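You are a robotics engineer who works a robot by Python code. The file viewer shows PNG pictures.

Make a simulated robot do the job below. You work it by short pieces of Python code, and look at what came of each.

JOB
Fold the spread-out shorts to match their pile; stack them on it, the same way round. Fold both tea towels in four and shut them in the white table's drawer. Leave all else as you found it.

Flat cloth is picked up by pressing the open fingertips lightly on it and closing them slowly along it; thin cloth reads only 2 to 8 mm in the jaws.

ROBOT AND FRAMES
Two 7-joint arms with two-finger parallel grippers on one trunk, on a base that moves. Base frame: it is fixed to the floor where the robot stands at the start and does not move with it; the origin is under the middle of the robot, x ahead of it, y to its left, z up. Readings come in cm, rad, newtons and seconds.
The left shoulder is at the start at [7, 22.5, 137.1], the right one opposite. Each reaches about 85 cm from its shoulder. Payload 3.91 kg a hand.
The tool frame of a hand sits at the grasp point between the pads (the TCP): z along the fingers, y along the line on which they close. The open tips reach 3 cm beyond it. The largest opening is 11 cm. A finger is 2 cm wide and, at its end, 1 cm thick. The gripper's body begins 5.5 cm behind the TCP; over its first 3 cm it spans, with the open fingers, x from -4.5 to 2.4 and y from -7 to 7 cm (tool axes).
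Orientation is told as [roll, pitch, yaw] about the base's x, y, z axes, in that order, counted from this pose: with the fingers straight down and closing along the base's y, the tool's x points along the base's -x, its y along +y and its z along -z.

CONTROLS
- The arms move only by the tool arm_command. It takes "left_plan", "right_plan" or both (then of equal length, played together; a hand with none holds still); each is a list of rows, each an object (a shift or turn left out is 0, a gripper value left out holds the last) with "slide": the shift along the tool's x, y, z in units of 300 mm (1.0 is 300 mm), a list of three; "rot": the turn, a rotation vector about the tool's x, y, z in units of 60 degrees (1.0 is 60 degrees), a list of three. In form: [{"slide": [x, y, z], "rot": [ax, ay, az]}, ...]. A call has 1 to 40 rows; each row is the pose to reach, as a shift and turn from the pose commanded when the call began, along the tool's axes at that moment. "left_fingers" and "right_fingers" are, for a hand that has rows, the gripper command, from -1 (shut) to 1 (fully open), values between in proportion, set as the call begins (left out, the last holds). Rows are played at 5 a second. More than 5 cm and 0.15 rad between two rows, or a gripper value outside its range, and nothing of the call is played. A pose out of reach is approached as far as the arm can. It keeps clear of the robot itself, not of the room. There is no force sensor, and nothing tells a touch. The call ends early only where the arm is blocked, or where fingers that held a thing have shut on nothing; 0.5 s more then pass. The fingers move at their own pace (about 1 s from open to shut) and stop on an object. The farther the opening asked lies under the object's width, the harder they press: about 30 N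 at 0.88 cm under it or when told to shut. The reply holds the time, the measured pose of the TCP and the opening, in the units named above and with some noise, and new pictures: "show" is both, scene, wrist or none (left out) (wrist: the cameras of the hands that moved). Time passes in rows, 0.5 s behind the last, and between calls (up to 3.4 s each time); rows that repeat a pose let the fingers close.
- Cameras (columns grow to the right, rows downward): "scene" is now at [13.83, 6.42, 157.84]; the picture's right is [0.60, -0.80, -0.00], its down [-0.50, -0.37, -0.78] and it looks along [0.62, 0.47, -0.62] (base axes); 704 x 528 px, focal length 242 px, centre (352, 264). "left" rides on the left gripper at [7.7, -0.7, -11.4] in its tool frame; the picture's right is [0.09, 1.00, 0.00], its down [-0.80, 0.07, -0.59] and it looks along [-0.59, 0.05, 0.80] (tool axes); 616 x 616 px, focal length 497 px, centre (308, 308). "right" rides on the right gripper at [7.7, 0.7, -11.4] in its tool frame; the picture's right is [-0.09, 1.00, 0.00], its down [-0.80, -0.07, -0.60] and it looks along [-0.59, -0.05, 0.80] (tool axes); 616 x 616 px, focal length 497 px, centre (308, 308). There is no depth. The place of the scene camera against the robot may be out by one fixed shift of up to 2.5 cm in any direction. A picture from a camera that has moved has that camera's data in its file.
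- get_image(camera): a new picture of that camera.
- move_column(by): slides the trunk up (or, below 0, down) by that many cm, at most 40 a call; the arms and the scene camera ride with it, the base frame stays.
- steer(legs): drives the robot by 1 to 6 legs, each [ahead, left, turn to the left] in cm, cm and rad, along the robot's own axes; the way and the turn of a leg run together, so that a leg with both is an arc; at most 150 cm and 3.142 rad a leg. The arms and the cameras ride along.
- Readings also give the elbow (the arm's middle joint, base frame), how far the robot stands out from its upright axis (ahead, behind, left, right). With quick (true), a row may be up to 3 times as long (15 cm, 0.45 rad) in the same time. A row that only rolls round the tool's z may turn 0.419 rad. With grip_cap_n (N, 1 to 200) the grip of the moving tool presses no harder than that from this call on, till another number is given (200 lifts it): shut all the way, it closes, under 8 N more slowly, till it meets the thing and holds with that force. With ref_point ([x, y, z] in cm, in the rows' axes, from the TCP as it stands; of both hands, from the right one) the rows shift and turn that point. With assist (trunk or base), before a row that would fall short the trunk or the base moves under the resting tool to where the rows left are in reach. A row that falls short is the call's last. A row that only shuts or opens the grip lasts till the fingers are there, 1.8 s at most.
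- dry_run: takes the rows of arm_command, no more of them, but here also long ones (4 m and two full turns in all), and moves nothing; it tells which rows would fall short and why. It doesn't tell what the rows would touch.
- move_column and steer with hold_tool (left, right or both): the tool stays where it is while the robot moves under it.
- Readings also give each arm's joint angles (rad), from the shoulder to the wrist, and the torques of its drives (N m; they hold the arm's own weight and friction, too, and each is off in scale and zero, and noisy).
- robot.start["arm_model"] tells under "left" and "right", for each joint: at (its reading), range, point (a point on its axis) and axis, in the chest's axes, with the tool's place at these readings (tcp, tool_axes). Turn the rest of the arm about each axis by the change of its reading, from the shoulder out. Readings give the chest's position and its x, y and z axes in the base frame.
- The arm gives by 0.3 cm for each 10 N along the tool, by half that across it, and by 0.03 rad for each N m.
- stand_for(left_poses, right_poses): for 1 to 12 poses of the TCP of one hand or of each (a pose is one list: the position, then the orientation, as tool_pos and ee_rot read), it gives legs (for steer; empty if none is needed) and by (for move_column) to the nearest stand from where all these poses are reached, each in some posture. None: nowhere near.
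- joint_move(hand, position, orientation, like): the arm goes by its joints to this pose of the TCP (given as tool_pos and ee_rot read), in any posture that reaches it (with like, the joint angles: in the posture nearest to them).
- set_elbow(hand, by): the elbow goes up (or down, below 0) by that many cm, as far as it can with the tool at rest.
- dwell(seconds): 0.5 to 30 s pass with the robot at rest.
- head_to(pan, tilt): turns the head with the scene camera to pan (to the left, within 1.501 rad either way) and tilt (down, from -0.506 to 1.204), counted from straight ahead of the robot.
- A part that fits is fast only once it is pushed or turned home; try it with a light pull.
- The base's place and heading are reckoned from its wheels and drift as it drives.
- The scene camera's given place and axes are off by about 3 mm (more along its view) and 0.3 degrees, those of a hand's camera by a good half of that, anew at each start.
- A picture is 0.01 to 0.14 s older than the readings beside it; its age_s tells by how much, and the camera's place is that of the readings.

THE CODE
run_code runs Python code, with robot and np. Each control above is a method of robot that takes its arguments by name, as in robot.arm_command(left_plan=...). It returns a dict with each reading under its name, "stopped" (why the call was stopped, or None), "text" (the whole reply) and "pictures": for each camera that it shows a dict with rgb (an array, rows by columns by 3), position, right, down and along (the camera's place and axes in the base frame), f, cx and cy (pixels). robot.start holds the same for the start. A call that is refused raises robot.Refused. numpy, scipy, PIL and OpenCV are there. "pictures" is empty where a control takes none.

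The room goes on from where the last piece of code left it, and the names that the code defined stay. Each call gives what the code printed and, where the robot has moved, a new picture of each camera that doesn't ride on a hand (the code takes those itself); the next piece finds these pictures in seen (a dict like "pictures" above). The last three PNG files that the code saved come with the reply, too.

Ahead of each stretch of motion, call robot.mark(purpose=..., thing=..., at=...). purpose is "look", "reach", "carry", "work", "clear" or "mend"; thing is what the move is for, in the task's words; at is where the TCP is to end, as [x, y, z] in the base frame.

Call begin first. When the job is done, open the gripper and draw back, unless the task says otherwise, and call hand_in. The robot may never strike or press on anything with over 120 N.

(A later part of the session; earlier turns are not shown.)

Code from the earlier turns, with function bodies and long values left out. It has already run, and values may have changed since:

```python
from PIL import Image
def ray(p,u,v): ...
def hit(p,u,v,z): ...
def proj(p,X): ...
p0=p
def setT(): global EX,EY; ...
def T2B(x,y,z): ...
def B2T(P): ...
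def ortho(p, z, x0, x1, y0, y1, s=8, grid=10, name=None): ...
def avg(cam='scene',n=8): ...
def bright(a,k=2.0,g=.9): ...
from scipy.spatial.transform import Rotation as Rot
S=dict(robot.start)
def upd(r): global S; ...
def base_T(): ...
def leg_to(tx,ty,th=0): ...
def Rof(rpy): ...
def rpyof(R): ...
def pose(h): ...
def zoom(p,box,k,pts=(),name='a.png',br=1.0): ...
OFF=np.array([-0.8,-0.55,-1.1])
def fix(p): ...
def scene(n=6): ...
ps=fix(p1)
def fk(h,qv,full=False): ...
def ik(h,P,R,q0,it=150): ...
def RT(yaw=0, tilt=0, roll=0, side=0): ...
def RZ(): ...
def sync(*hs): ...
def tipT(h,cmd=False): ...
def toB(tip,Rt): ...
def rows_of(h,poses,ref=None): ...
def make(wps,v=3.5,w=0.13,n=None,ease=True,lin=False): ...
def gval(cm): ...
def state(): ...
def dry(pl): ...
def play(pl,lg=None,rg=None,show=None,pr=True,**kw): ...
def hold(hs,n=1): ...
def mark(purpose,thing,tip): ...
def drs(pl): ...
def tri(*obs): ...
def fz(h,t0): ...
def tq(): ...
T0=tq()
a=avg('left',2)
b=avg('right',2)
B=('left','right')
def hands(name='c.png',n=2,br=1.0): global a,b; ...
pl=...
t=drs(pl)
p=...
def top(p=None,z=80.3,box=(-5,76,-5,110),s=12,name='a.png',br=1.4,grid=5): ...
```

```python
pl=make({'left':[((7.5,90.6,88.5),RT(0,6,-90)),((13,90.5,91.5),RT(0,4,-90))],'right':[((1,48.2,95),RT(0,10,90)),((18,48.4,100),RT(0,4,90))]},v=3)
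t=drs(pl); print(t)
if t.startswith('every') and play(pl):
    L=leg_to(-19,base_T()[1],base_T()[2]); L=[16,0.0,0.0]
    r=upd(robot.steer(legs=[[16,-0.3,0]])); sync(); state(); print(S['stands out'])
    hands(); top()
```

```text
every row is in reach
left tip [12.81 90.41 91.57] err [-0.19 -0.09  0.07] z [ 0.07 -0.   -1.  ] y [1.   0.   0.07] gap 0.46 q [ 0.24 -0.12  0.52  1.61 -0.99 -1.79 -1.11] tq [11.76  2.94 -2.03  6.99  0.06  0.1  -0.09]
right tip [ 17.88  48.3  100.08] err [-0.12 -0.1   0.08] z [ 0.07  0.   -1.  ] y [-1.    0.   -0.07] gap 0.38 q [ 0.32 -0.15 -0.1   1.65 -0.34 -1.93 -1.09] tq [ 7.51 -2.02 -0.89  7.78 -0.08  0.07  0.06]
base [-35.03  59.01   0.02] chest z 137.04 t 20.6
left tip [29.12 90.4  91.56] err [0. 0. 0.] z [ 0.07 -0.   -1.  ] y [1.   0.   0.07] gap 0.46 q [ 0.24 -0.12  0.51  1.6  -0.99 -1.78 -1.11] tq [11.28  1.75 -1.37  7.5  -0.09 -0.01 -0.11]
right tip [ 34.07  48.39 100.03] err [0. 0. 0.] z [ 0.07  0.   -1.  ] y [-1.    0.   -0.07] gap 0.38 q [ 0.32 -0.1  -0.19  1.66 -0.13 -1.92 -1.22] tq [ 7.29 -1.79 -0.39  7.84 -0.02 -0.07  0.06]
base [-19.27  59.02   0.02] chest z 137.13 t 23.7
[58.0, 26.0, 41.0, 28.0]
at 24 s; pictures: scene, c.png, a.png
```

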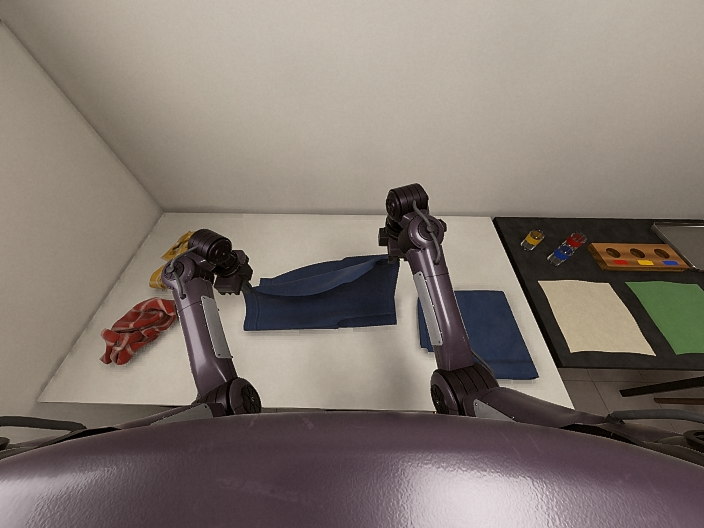

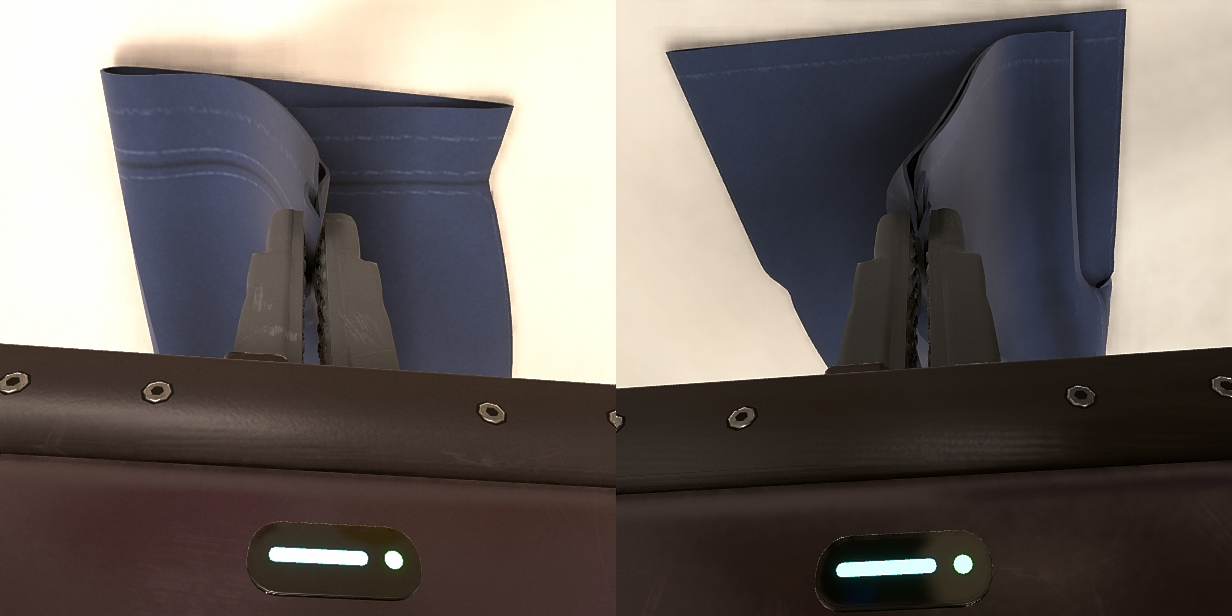

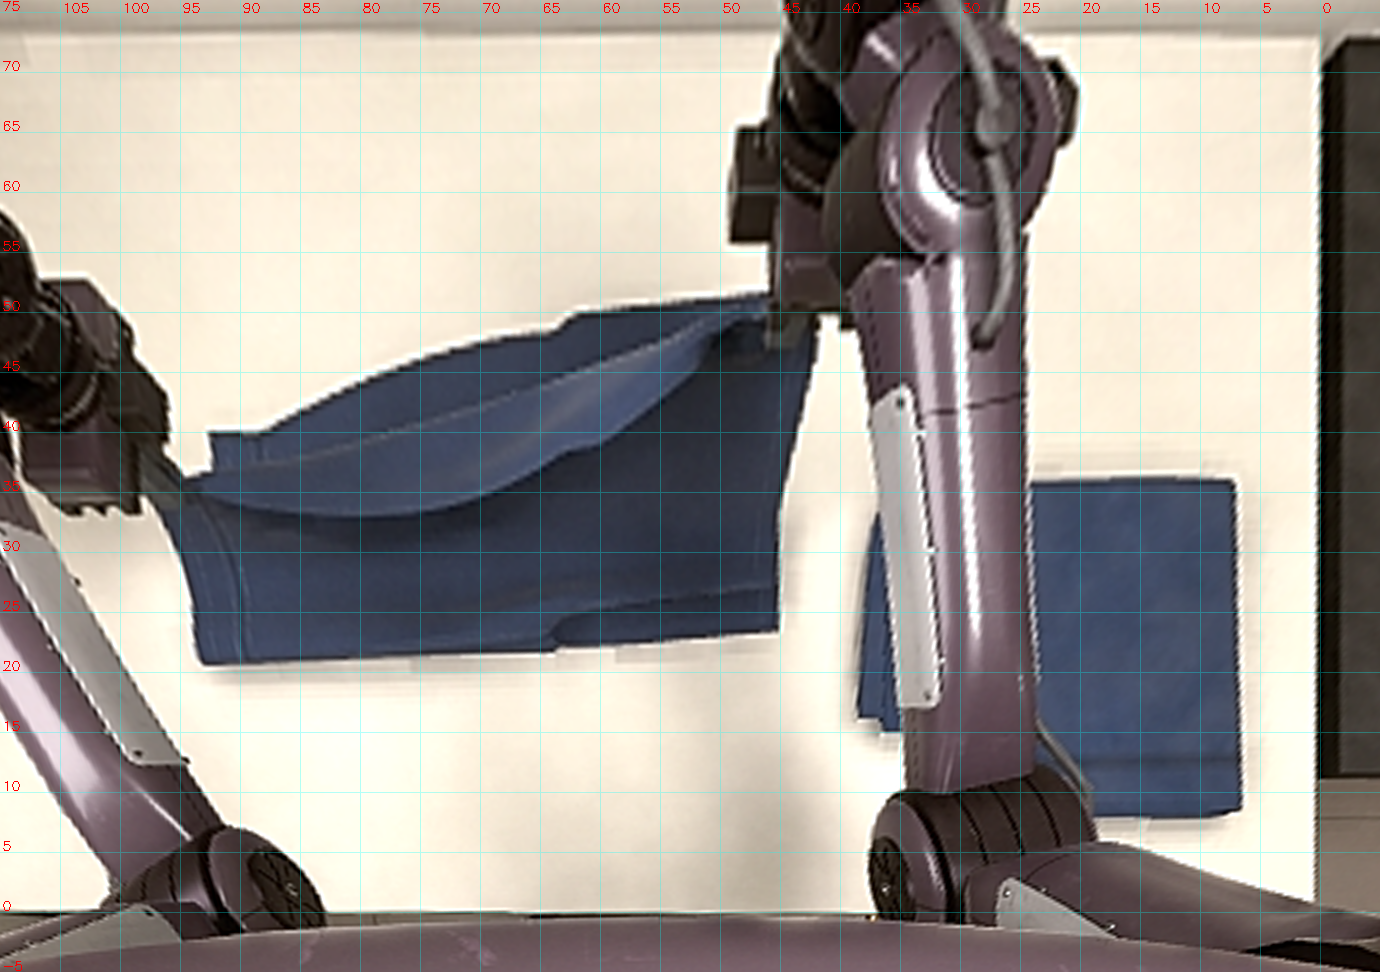

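```python
print(B2T(hit(b,50,52,80.6)),B2T(hit(a,513,106,80.7)),B2T(hit(b,510,10,80.5)),B2T(hit(b,457,31,81.2)),B2T(hit(a,102,70,81)))
pl=make({'left':[((25.5,90.4,93.5),RT(0,10,-90)),((22.5,90.4,94.3),RT(0,14,-90))],'right':[((28,48.3,103.5),RT(0,16,90)),((22,48.3,105.3),RT(0,26,90))]},v=2.5)
t=drs(pl); print(t)
if t.startswith('every'):
    mark('mend','fold the shorts lengthwise',(22,48.3,105.3))
    play(pl); hands(); top()
```

```text
[51.6  44.95 80.6 ] [40.03 92.41 80.7 ] [23.43 44.99 80.5 ] [26.44 45.72 81.2 ] [20.29 92.68 81.  ]
every row is in reach
left tip [22.48 90.43 94.31] err [-0.02  0.03  0.01] z [ 0.24  0.   -0.97] y [0.97 0.   0.24] gap 0.46 q [-0.17 -0.16  0.33  2.07 -0.07 -1.63 -1.87] tq [ 5.87  1.65 -0.63  7.3  -0.08  0.49  0.  ]
right tip [ 21.93  48.3  105.31] err [-0.07 -0.    0.01] z [ 0.44 -0.   -0.9 ] y [-0.9   0.   -0.44] gap 0.38 q [-0.12  0.27 -0.43  2.37 -0.18 -1.74 -0.87] tq [ 2.71 -0.44  1.7   7.26  0.23  0.28  0.02]
base [-19.28  59.03   0.02] chest z 137.14 t 28.3
at 29 s; pictures: scene, c.png, a.png
```

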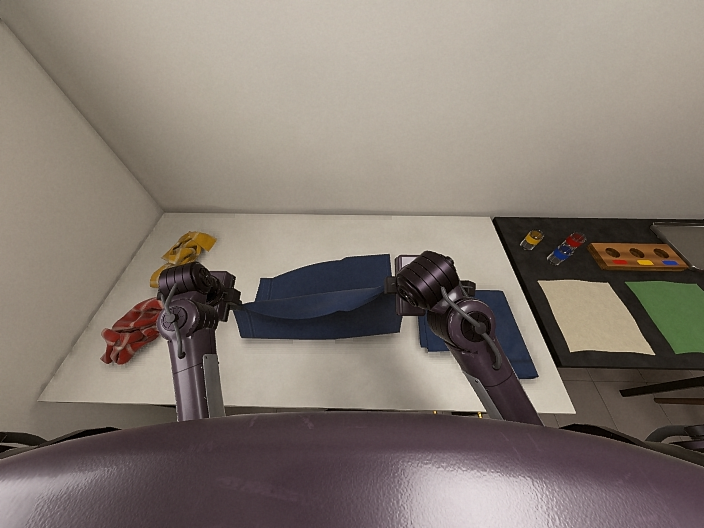

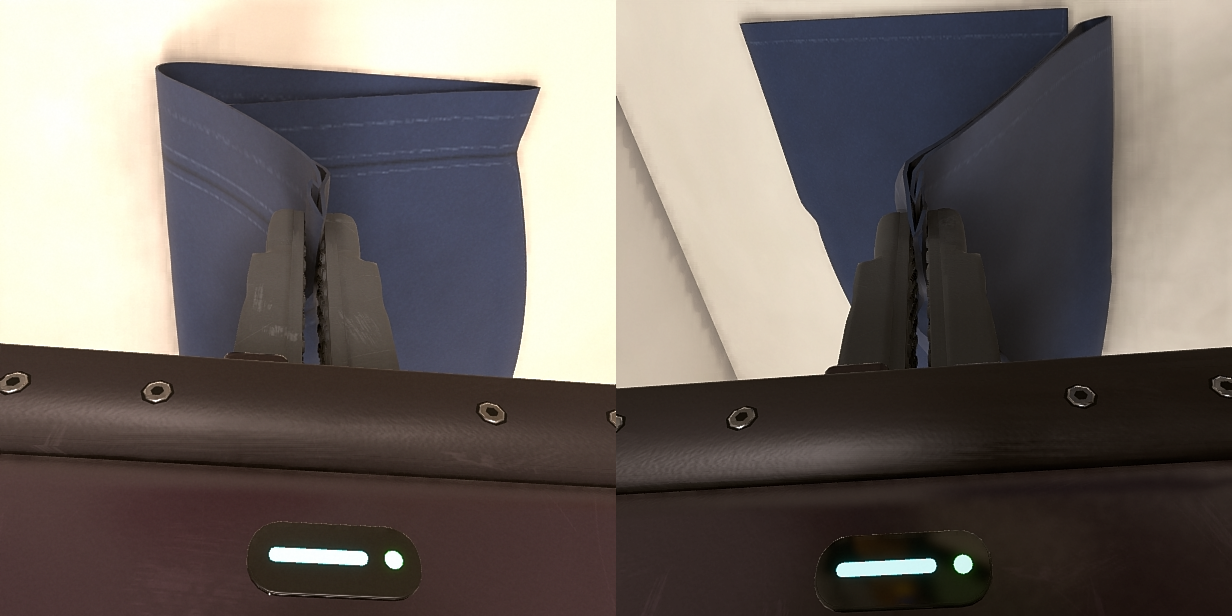

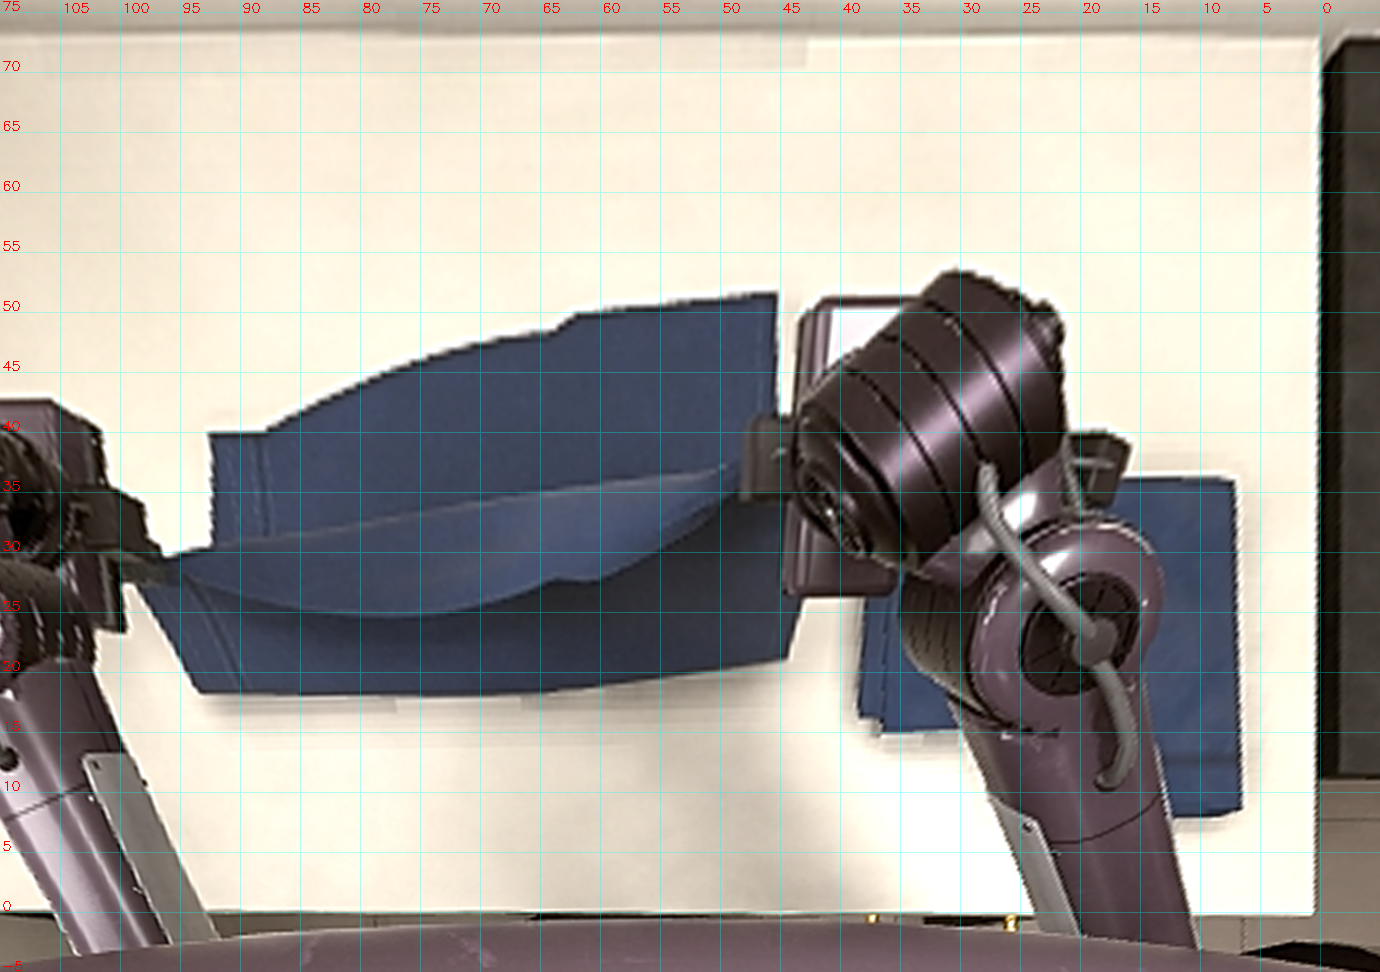

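```python
pl=make({'left':[((24.5,90.3,93),RT(0,8,-90)),((31.5,90.2,86.5),RT(0,-10,-90))],'right':[((26,48.0,102.8),RT(0,20,90)),((41.5,47.7,88),RT(0,3,90))]},v=2.5)
t=drs(pl); print(t)
if t.startswith('every'):
    mark('work','fold the shorts lengthwise',(47.3,47.7,81.5))
    if play(pl):
        r=upd(robot.move_column(by=-14,hold_tool='both')); sync(); state(); print(S['stands out'])
    hands(); top()
```

```text
every row is in reach
left tip [31.48 90.29 86.48] err [-0.02  0.09 -0.02] z [-0.17  0.   -0.99] y [ 0.99  0.   -0.17] gap 0.44 q [ 0.34  0.07  0.14  1.25 -0.04 -1.75 -1.69] tq [14.37  2.93  0.51  7.53  0.08 -0.16  0.  ]
right tip [41.49 47.76 88.05] err [-0.01  0.06  0.05] z [ 0.05 -0.   -1.  ] y [-1.   -0.   -0.05] gap 0.38 q [ 0.53 -0.07 -0.17  1.03 -0.17 -1.51 -1.2 ] tq [ 9.43 -1.18  0.18  8.32  0.13  0.02  0.05]
base [-19.28  59.03   0.02] chest z 137.14 t 32.7
left tip [31.47 90.3  86.63] err [0. 0. 0.] z [-0.17 -0.   -0.98] y [ 0.98  0.   -0.17] gap 0.44 q [ 0.37  0.08  0.12  1.44  0.02 -1.98 -1.75] tq [14.09  3.44  0.73  7.29 -0.05 -0.01 -0.09]
right tip [41.54 47.71 88.13] err [0. 0. 0.] z [ 0.05 -0.   -1.  ] y [-1.   -0.   -0.05] gap 0.38 q [ 0.54 -0.1  -0.14  1.24 -0.12 -1.74 -1.27] tq [ 9.81 -0.97 -0.04  7.81  0.09  0.08  0.08]
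base [-19.28  59.03   0.02] chest z 128.98 t 34.4
[66.0, 26.0, 40.0, 28.0]
at 35 s; pictures: scene, c.png, a.png
```

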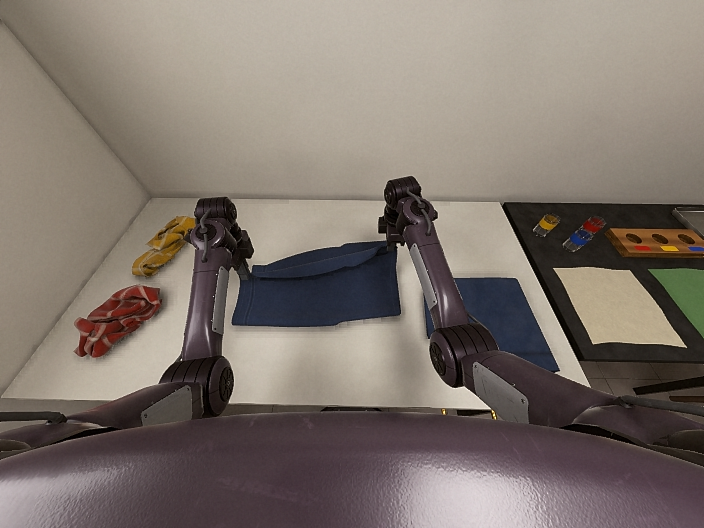

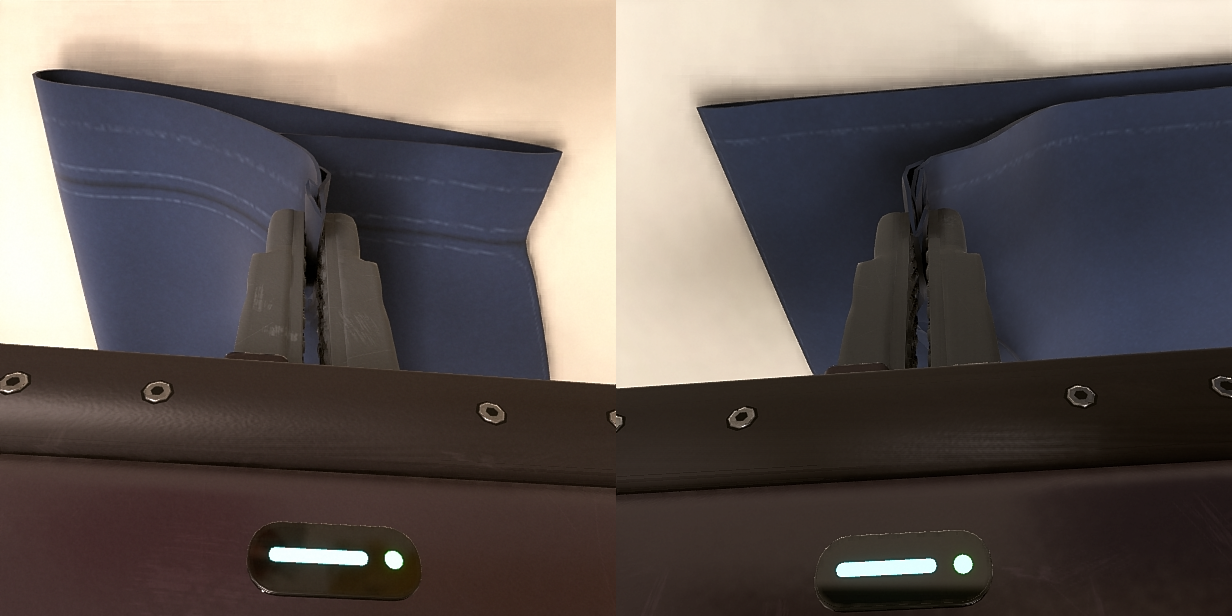

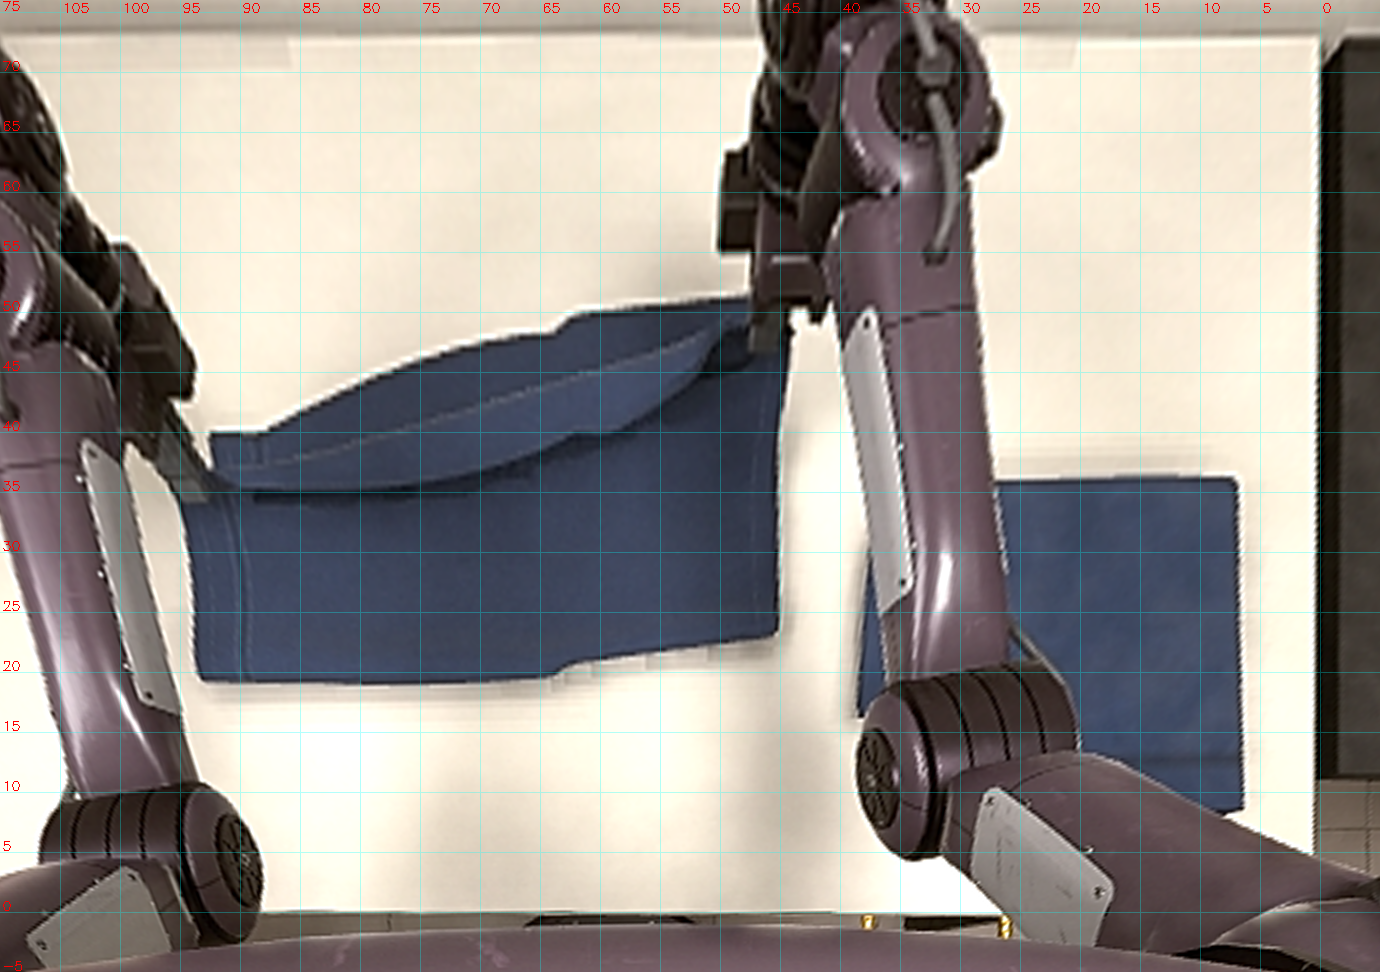

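```python
pl=make({'left':[((36.3,90.1,81.6),RT(0,-20,-90))],'right':[((47.6,47.5,81.6),RT(0,3,90))]},v=2)
t=drs(pl); print(t)
if t.startswith('every') and play(pl):
    hands('b.png'); top(name='a.png')
    mark('clear','shorts',(51,47.5,88))
    play(hold(B,1),lg=4,rg=4,pr=False)
    hands('c.png')
```

```text
every row is in reach
left tip [36.35 90.1  81.55] err [ 0.05  0.   -0.05] z [-0.34 -0.   -0.94] y [ 0.94 -0.   -0.34] gap 0.44 q [ 0.7   0.1   0.05  0.79  0.   -1.83 -1.71] tq [17.31  2.12  0.31  7.27  0.09 -0.21 -0.05]
right tip [47.61 47.57 81.56] err [ 0.01  0.07 -0.04] z [ 0.05 -0.   -1.  ] y [-1.   -0.   -0.05] gap 0.38 q [ 0.82 -0.1  -0.14  0.63 -0.11 -1.39 -1.28] tq [11.25 -0.55  0.13  7.76  0.12  0.14  0.05]
base [-19.28  59.03   0.02] chest z 128.99 t 36.3
at 38 s; pictures: scene, b.png, a.png, c.png
```

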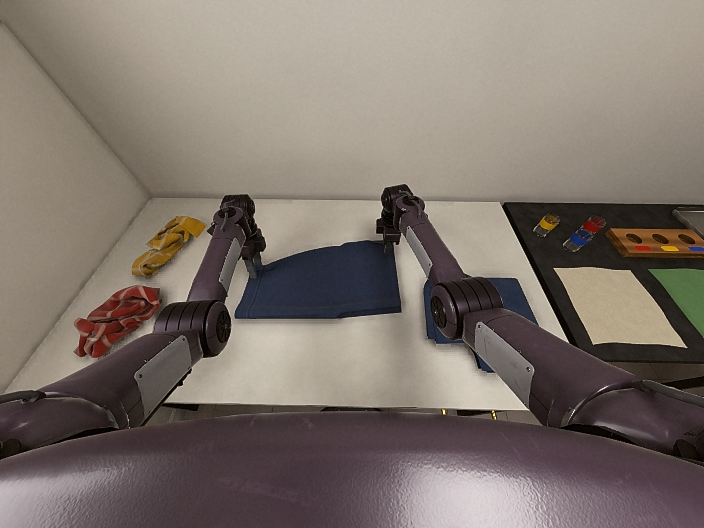

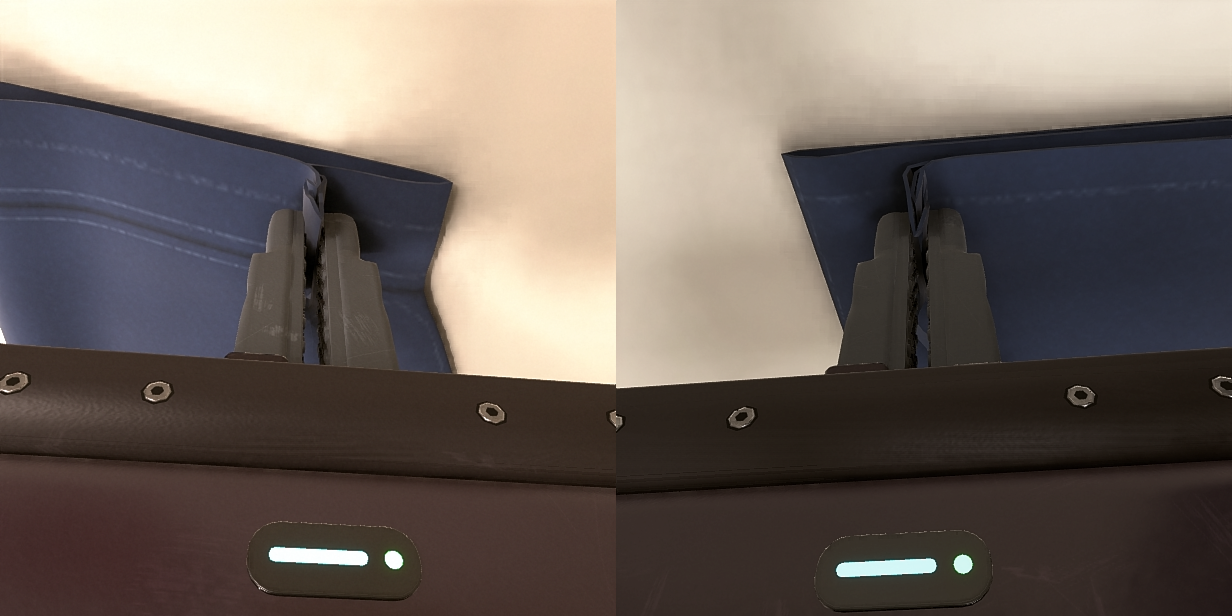

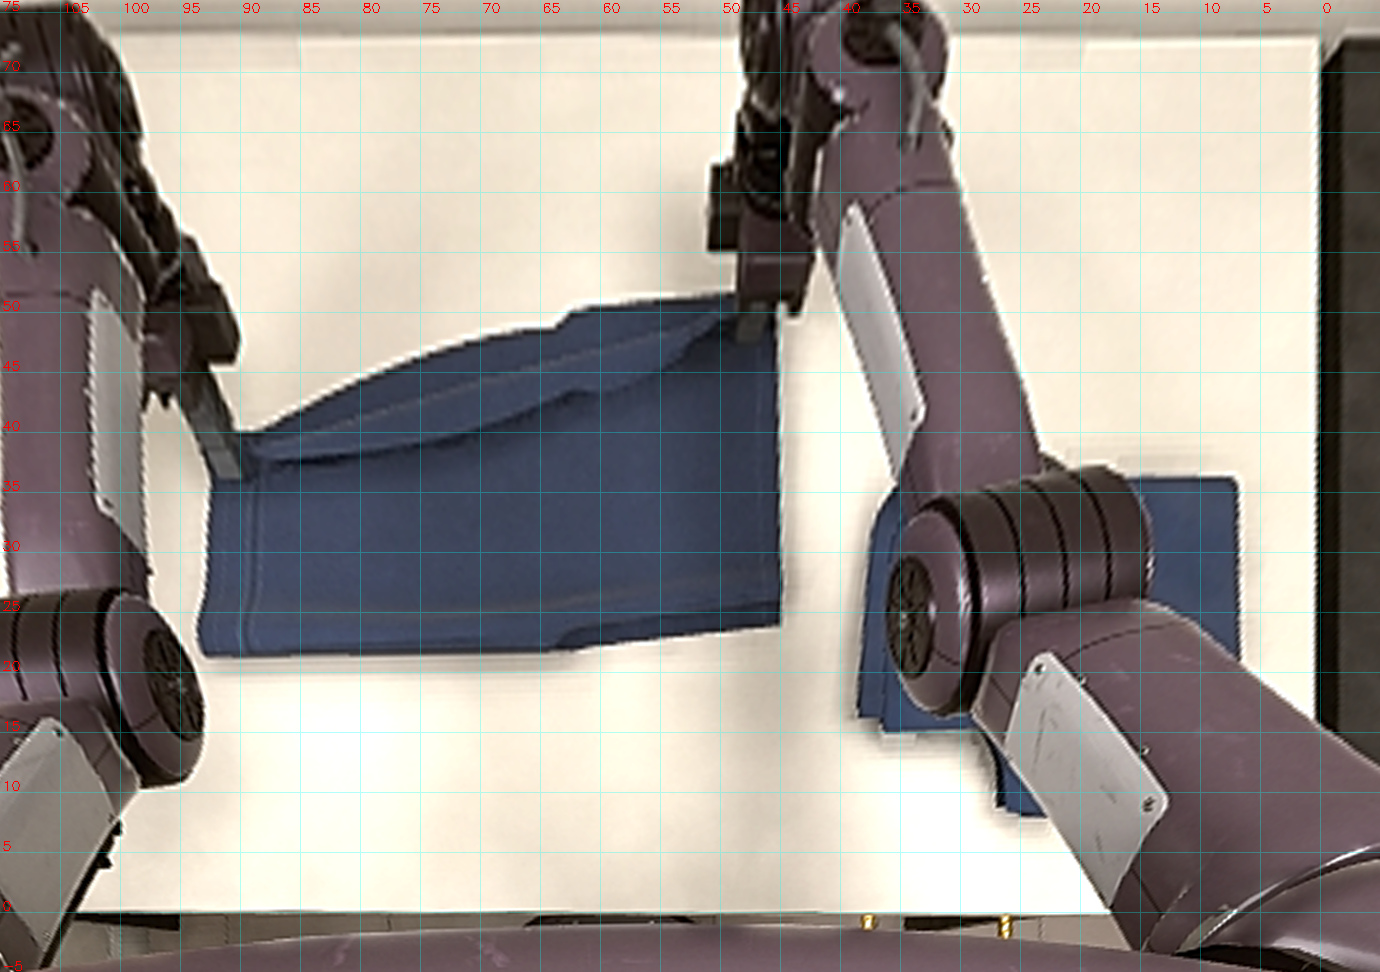

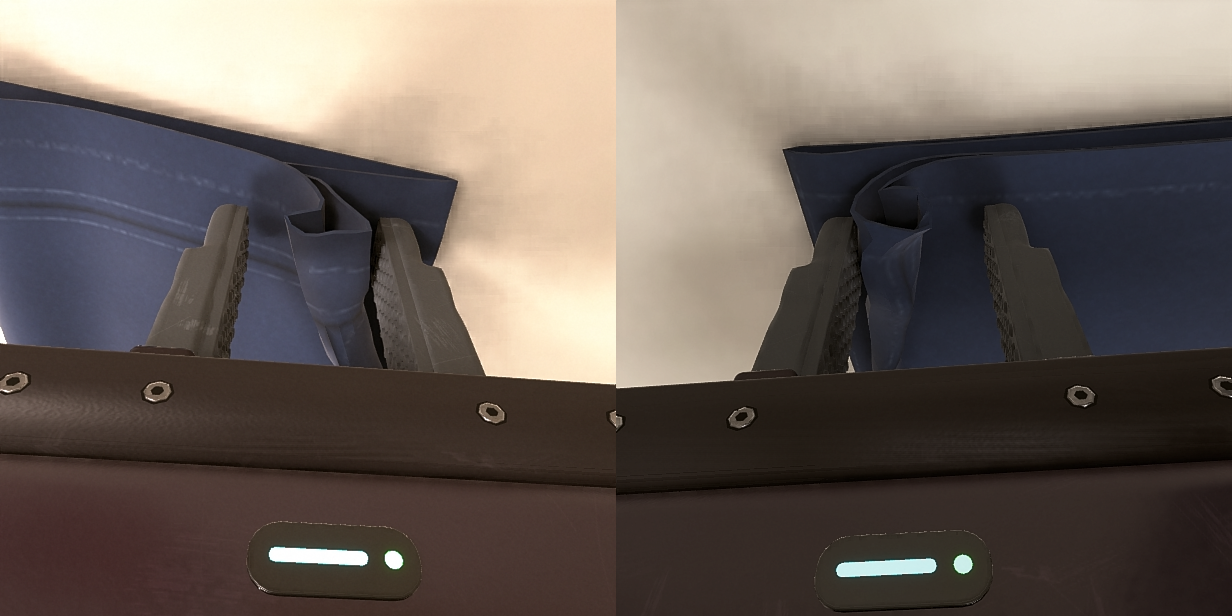

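```python
pl=make({'left':[((39,90.1,83),RT(0,-12,-90)),((40,89,89),RT(0,4,-80))],'right':[((50.2,47.5,83),RT(0,11,90)),((48,46.5,89),RT(0,14,80))]},v=2.5)
t=drs(pl); print(t)
if t.startswith('every') and play(pl):
    hands(); top()
```

```text
every row is in reach
left tip [39.94 88.94 88.92] err [-0.06 -0.06 -0.08] z [ 0.06 -0.   -1.  ] y [0.98 0.17 0.06] gap 4.04 q [ 0.49  0.06  0.1   1.35  0.07 -1.77 -1.59] tq [16.36  2.33  0.13  7.81 -0.02  0.11 -0.08]
right tip [47.97 46.47 88.99] err [-0.03 -0.03 -0.01] z [ 0.24 -0.   -0.97] y [-0.96  0.18 -0.24] gap 3.98 q [ 0.62 -0.06 -0.17  1.13 -0.04 -1.51 -1.16] tq [10.31 -1.91  0.31  8.16  0.03  0.18  0.05]
base [-19.28  59.03   0.02] chest z 128.99 t 40.6
at 41 s; pictures: scene, c.png, a.png
```

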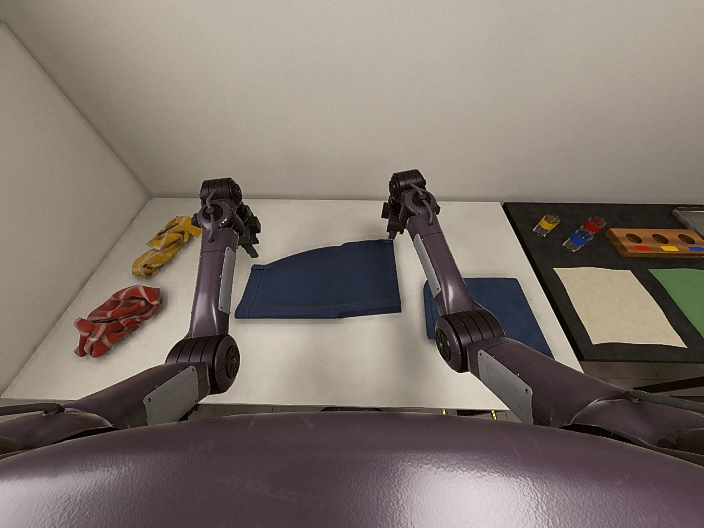

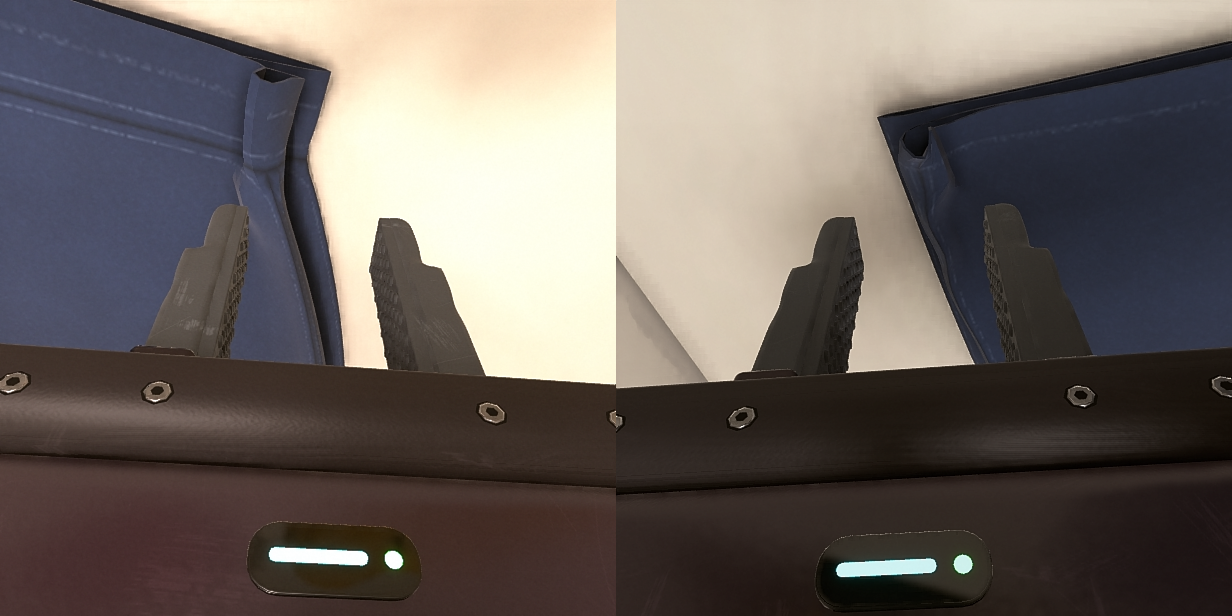

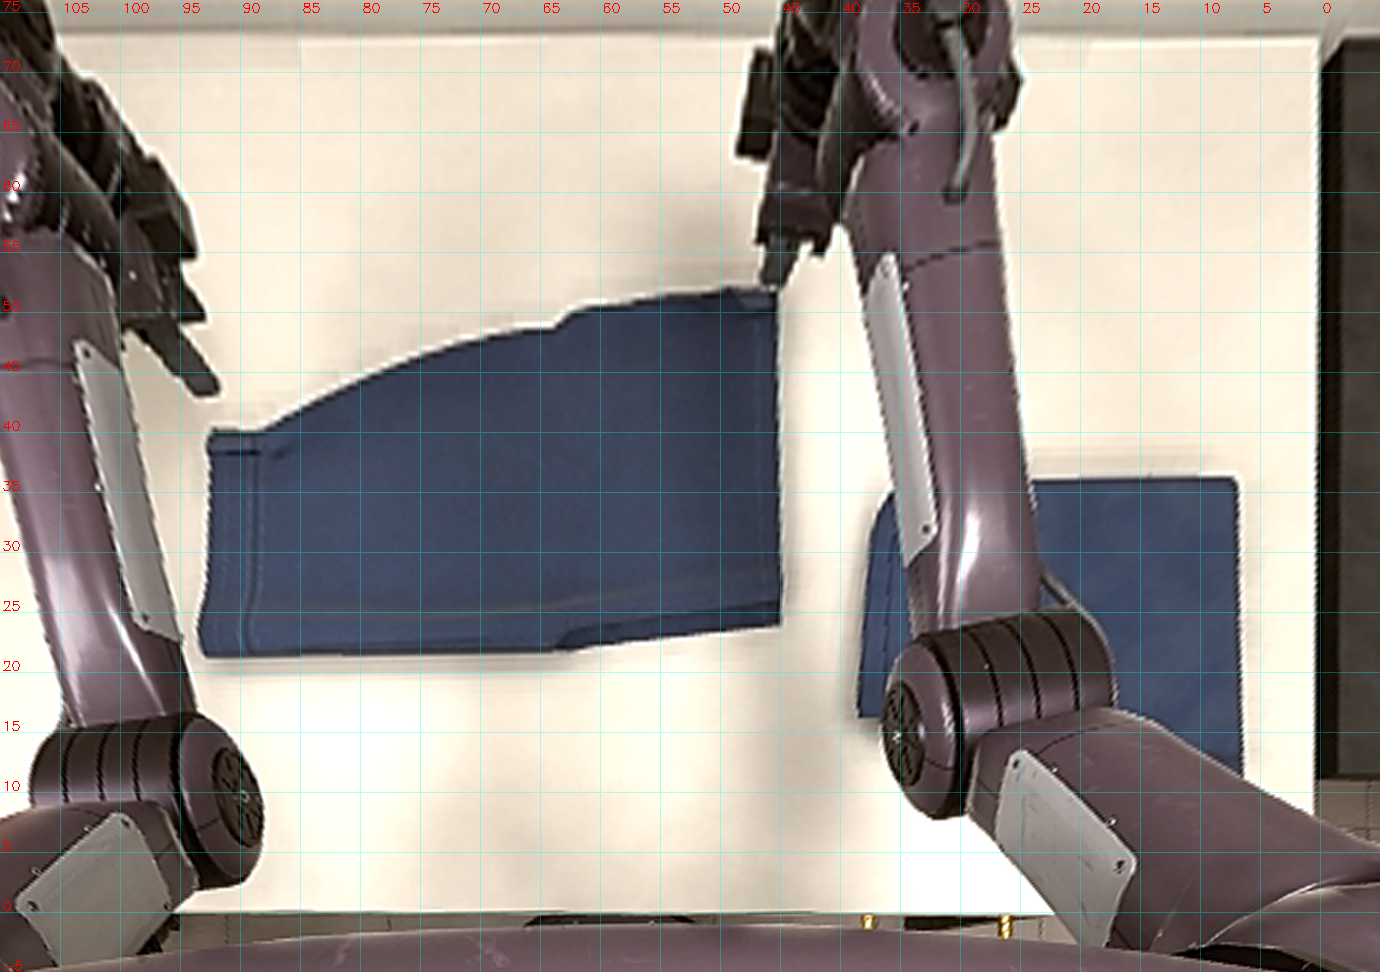

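```python
p3=scene(8)
P0=dict(p0); P0['position']=np.array(p0['position'])+OFF
ims=[]
for z in (81.5,83.5):
    row=[]
    for pp in (P0,ps,p,p3):
        q=dict(pp); q['rgb']=bright(pp['rgb'],2.0); row.append(ortho(q,z,0,42,0,44,s=11,grid=5))
    ims.append(np.hstack(row))
Image.fromarray(np.vstack(ims)).save('a.png')
q=dict(p3); q['rgb']=bright(q['rgb'],2.2); _=ortho(q,81,15,56,40,98,s=24,grid=5,name='b.png')
```

```text
at 41 s; pictures: a.png, b.png
```

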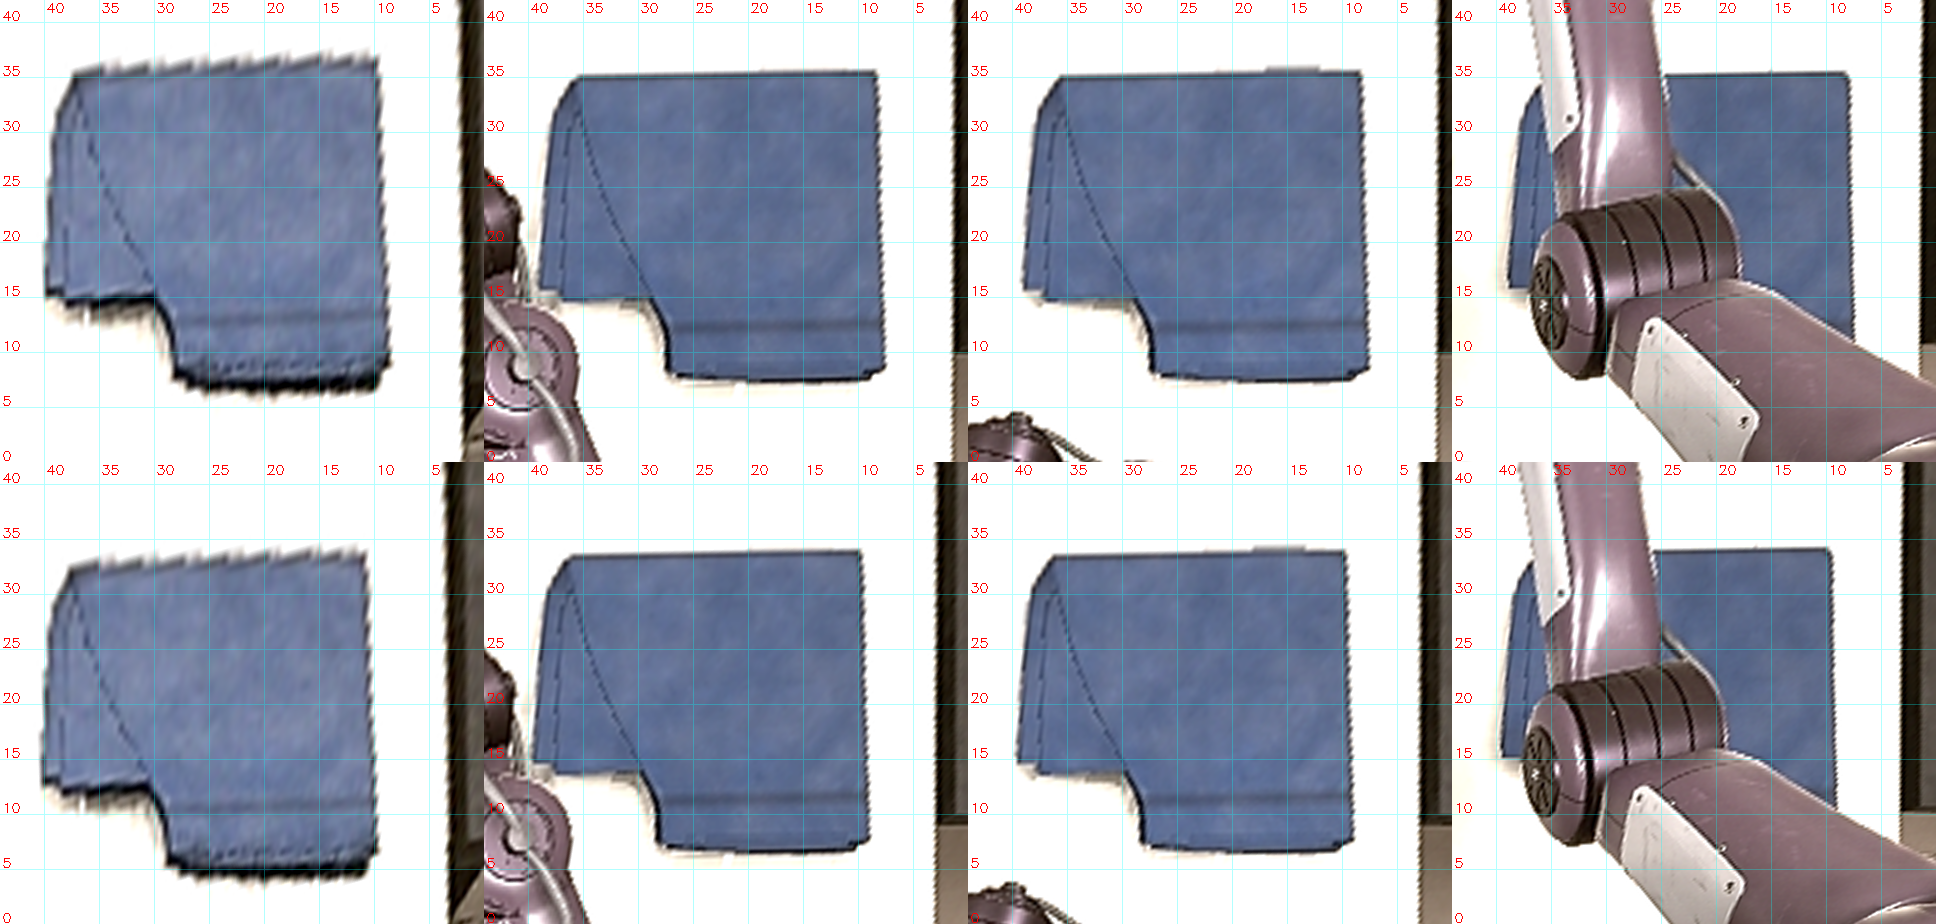

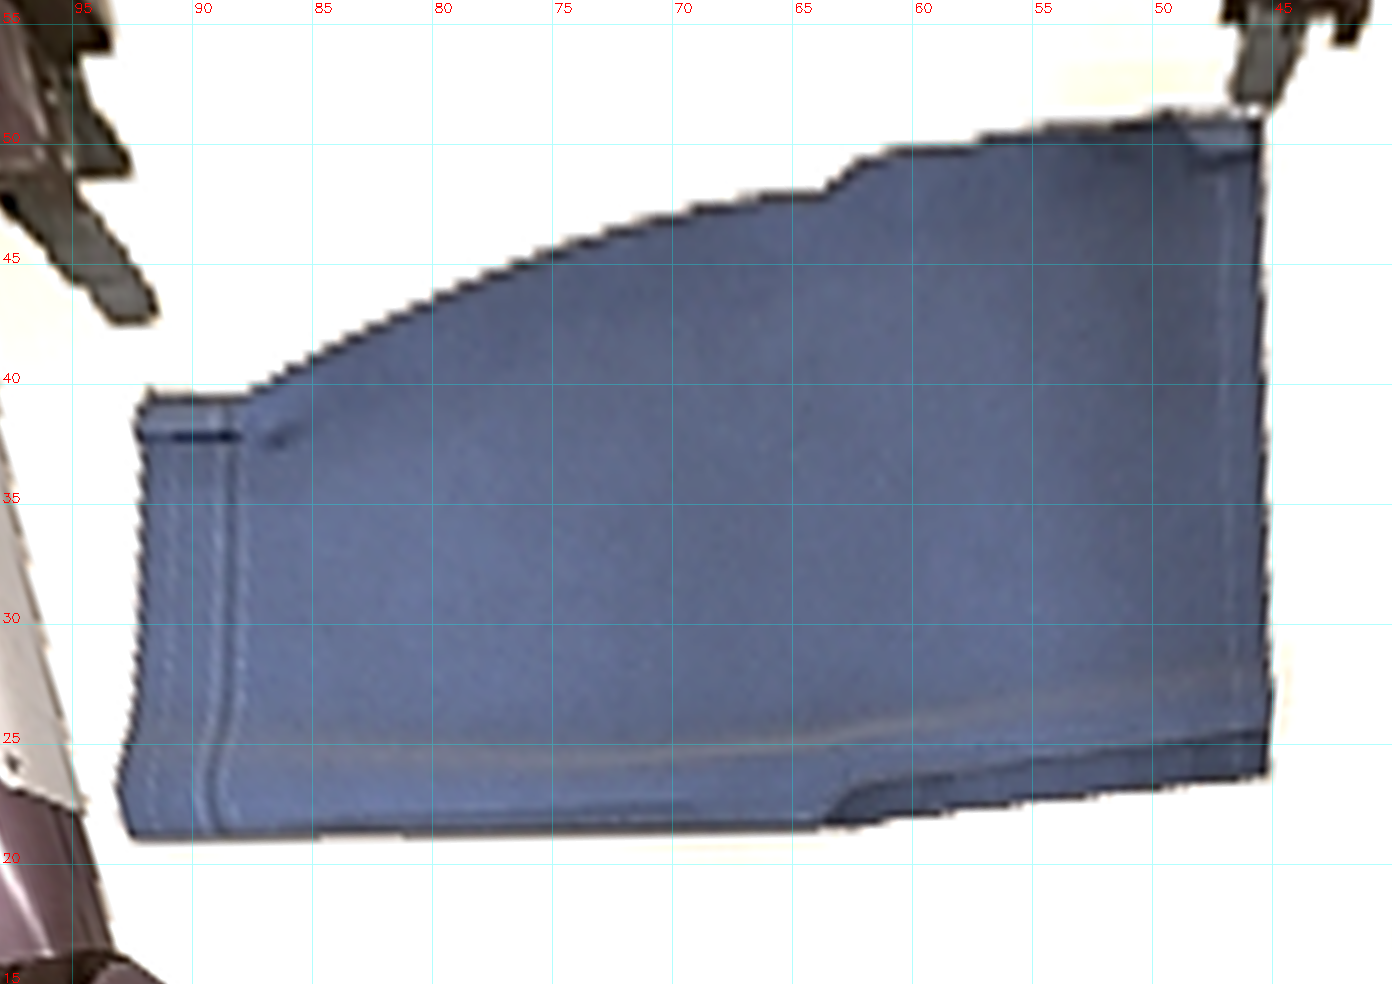

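```python
def emu(base,zc,wps,v=6,w=.3):
    """dry run of way points (table frame) as if the robot stood at base=(x,y,deg), chest height zc; starts from the present arm posture"""
    b0=base_T(); dz=S['chest position'][2]-zc
    Rz=Rot.from_euler('z',b0[2]-np.radians(base[2])).as_matrix()
    kw={}
    for h in wps:
        L=[]
        for t,R in wps[h]:
            q=Rz@(np.array(t,float)-[base[0],base[1],0])+[b0[0],b0[1],dz]; L.append(toB(q,Rz@R))
        kw[h+'_plan']=rows_of(h,L)
    try: return robot.dry_run(**kw)['text'][:420]
    except robot.Refused as e: return 'REF '+str(e)
print(B2T(hit(P0,462,399,0)))
for base,zc in [((-19,59,0),129),((-19,75,0),129),((-19,75,-20),129),((-19,80,-30),129),((-19,80,-30),135),((-19,88,-45),135)]:
    for tl,tr in((5,0),(10,15)):
        w={'left':[((45,72,89),RT(0,tl+10,-40)),((45.5,65.4,85),RT(0,tl)),((45.5,65.4,80.5),RT(0,tl))],'right':[((28,55,89),RT(0,tr+20,40)),((24,65.4,85),RT(0,tr+8)),((24,65.4,80.5),RT(0,tr))]}
        print(base,zc,tl,tr,emu(base,zc,w))
```

```text
[3.66 3.95 0.  ]
(-19, 59, 0) 129 5 0 every row is in reach
(-19, 59, 0) 129 10 15 every row is in reach
(-19, 75, 0) 129 5 0 left hand would fall short: row 2, 3 (row 2: the arm would meet the robot's body; short by 5.7 cm and 0.541 rad; no clear posture reaches the last pose from here; it does with the base 7.1 cm ahead and -7.1 to the left; with assist the robot looks for a place from which the rows are in reach)
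(-19, 75, 0) 129 10 15 left hand would fall short: row 2, 3 (row 2: the arm would meet the robot's body; short by 4.0 cm and 0.384 rad; no clear posture reaches the last pose from here; it does with the base 10.0 cm ahead and 0.0 to the left; with assist the robot looks for a place from which the rows are in reach)
(-19, 75, -20) 129 5 0 every row is in reach
(-19, 75, -20) 129 10 15 every row is in reach
(-19, 80, -30) 129 5 0 right hand would fall short: row 3 (row 3: the arm would meet the other arm; short by 3.4 cm and 0.105 rad; another posture of the arm reaches the last pose; with assist the robot looks for a place from which the rows are in reach)
(-19, 80, -30) 129 10 15 every row is in reach
(-19, 80, -30) 135 5 0 every row is in reach
(-19, 80, -30) 135 10 15 every row is in reach
(-19, 88, -45) 135 5 0 right hand would fall short: row 3 (row 3: the arm would meet the robot's body; short by 3.2 cm and 0.105 rad; the last pose is in reach with the trunk moved by -10.0 cm; with assist the robot looks for a place from which the rows are in reach)
(-19, 88, -45) 135 10 15 every row is in reach
at 41 s; pictures: scene
```

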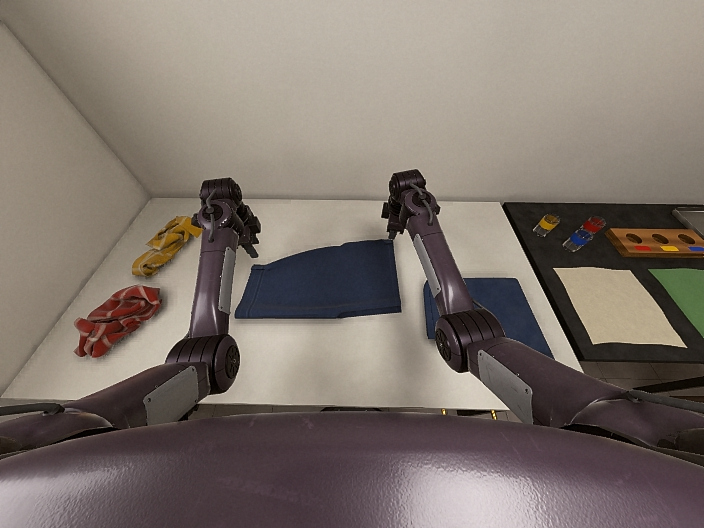

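```python
def drive(x,y,deg=0,**kw):
    r=upd(robot.steer(legs=[leg_to(x,y,np.radians(deg))],**kw)); sync(); return r
def column(z,**kw):
    r=upd(robot.move_column(by=float(z-S['chest position'][2]),**kw)); sync(); return r
mark('reach','shorts, at the cross fold',(45.5,65.4,80.6))
drive(-19.5,73,-20); state()
p4=scene(); top(p4,z=81)
pl=make({'left':[((46,71,88.5),RT(0,14,-45)),((45.5,65.4,85.5),RT(0,8))],'right':[((28,52,89),RT(0,32,35)),((24.2,65.4,85.5),RT(0,20))]})
print(len(pl['left']),drs(pl))
```

```text
left tip [46.4  80.37 88.9 ] err [0. 0. 0.] z [ 0.07 -0.03 -1.  ] y [ 0.98 -0.19  0.07] gap 4.04 q [ 0.48  0.05  0.1   1.35  0.07 -1.77 -1.59] tq [16.45  2.08  0.11  7.28 -0.05  0.21 -0.05]
right tip [38.89 37.95 88.95] err [0. 0. 0.] z [ 0.23 -0.09 -0.97] y [-0.83  0.5  -0.24] gap 3.98 q [ 0.62 -0.06 -0.17  1.14 -0.04 -1.51 -1.16] tq [11.07 -1.47  0.38  7.93  0.09  0.21  0.01]
base [-19.51  73.5   -0.34] chest z 128.99 t 42.8
17 every row is in reach
at 43 s; pictures: scene, a.png
```

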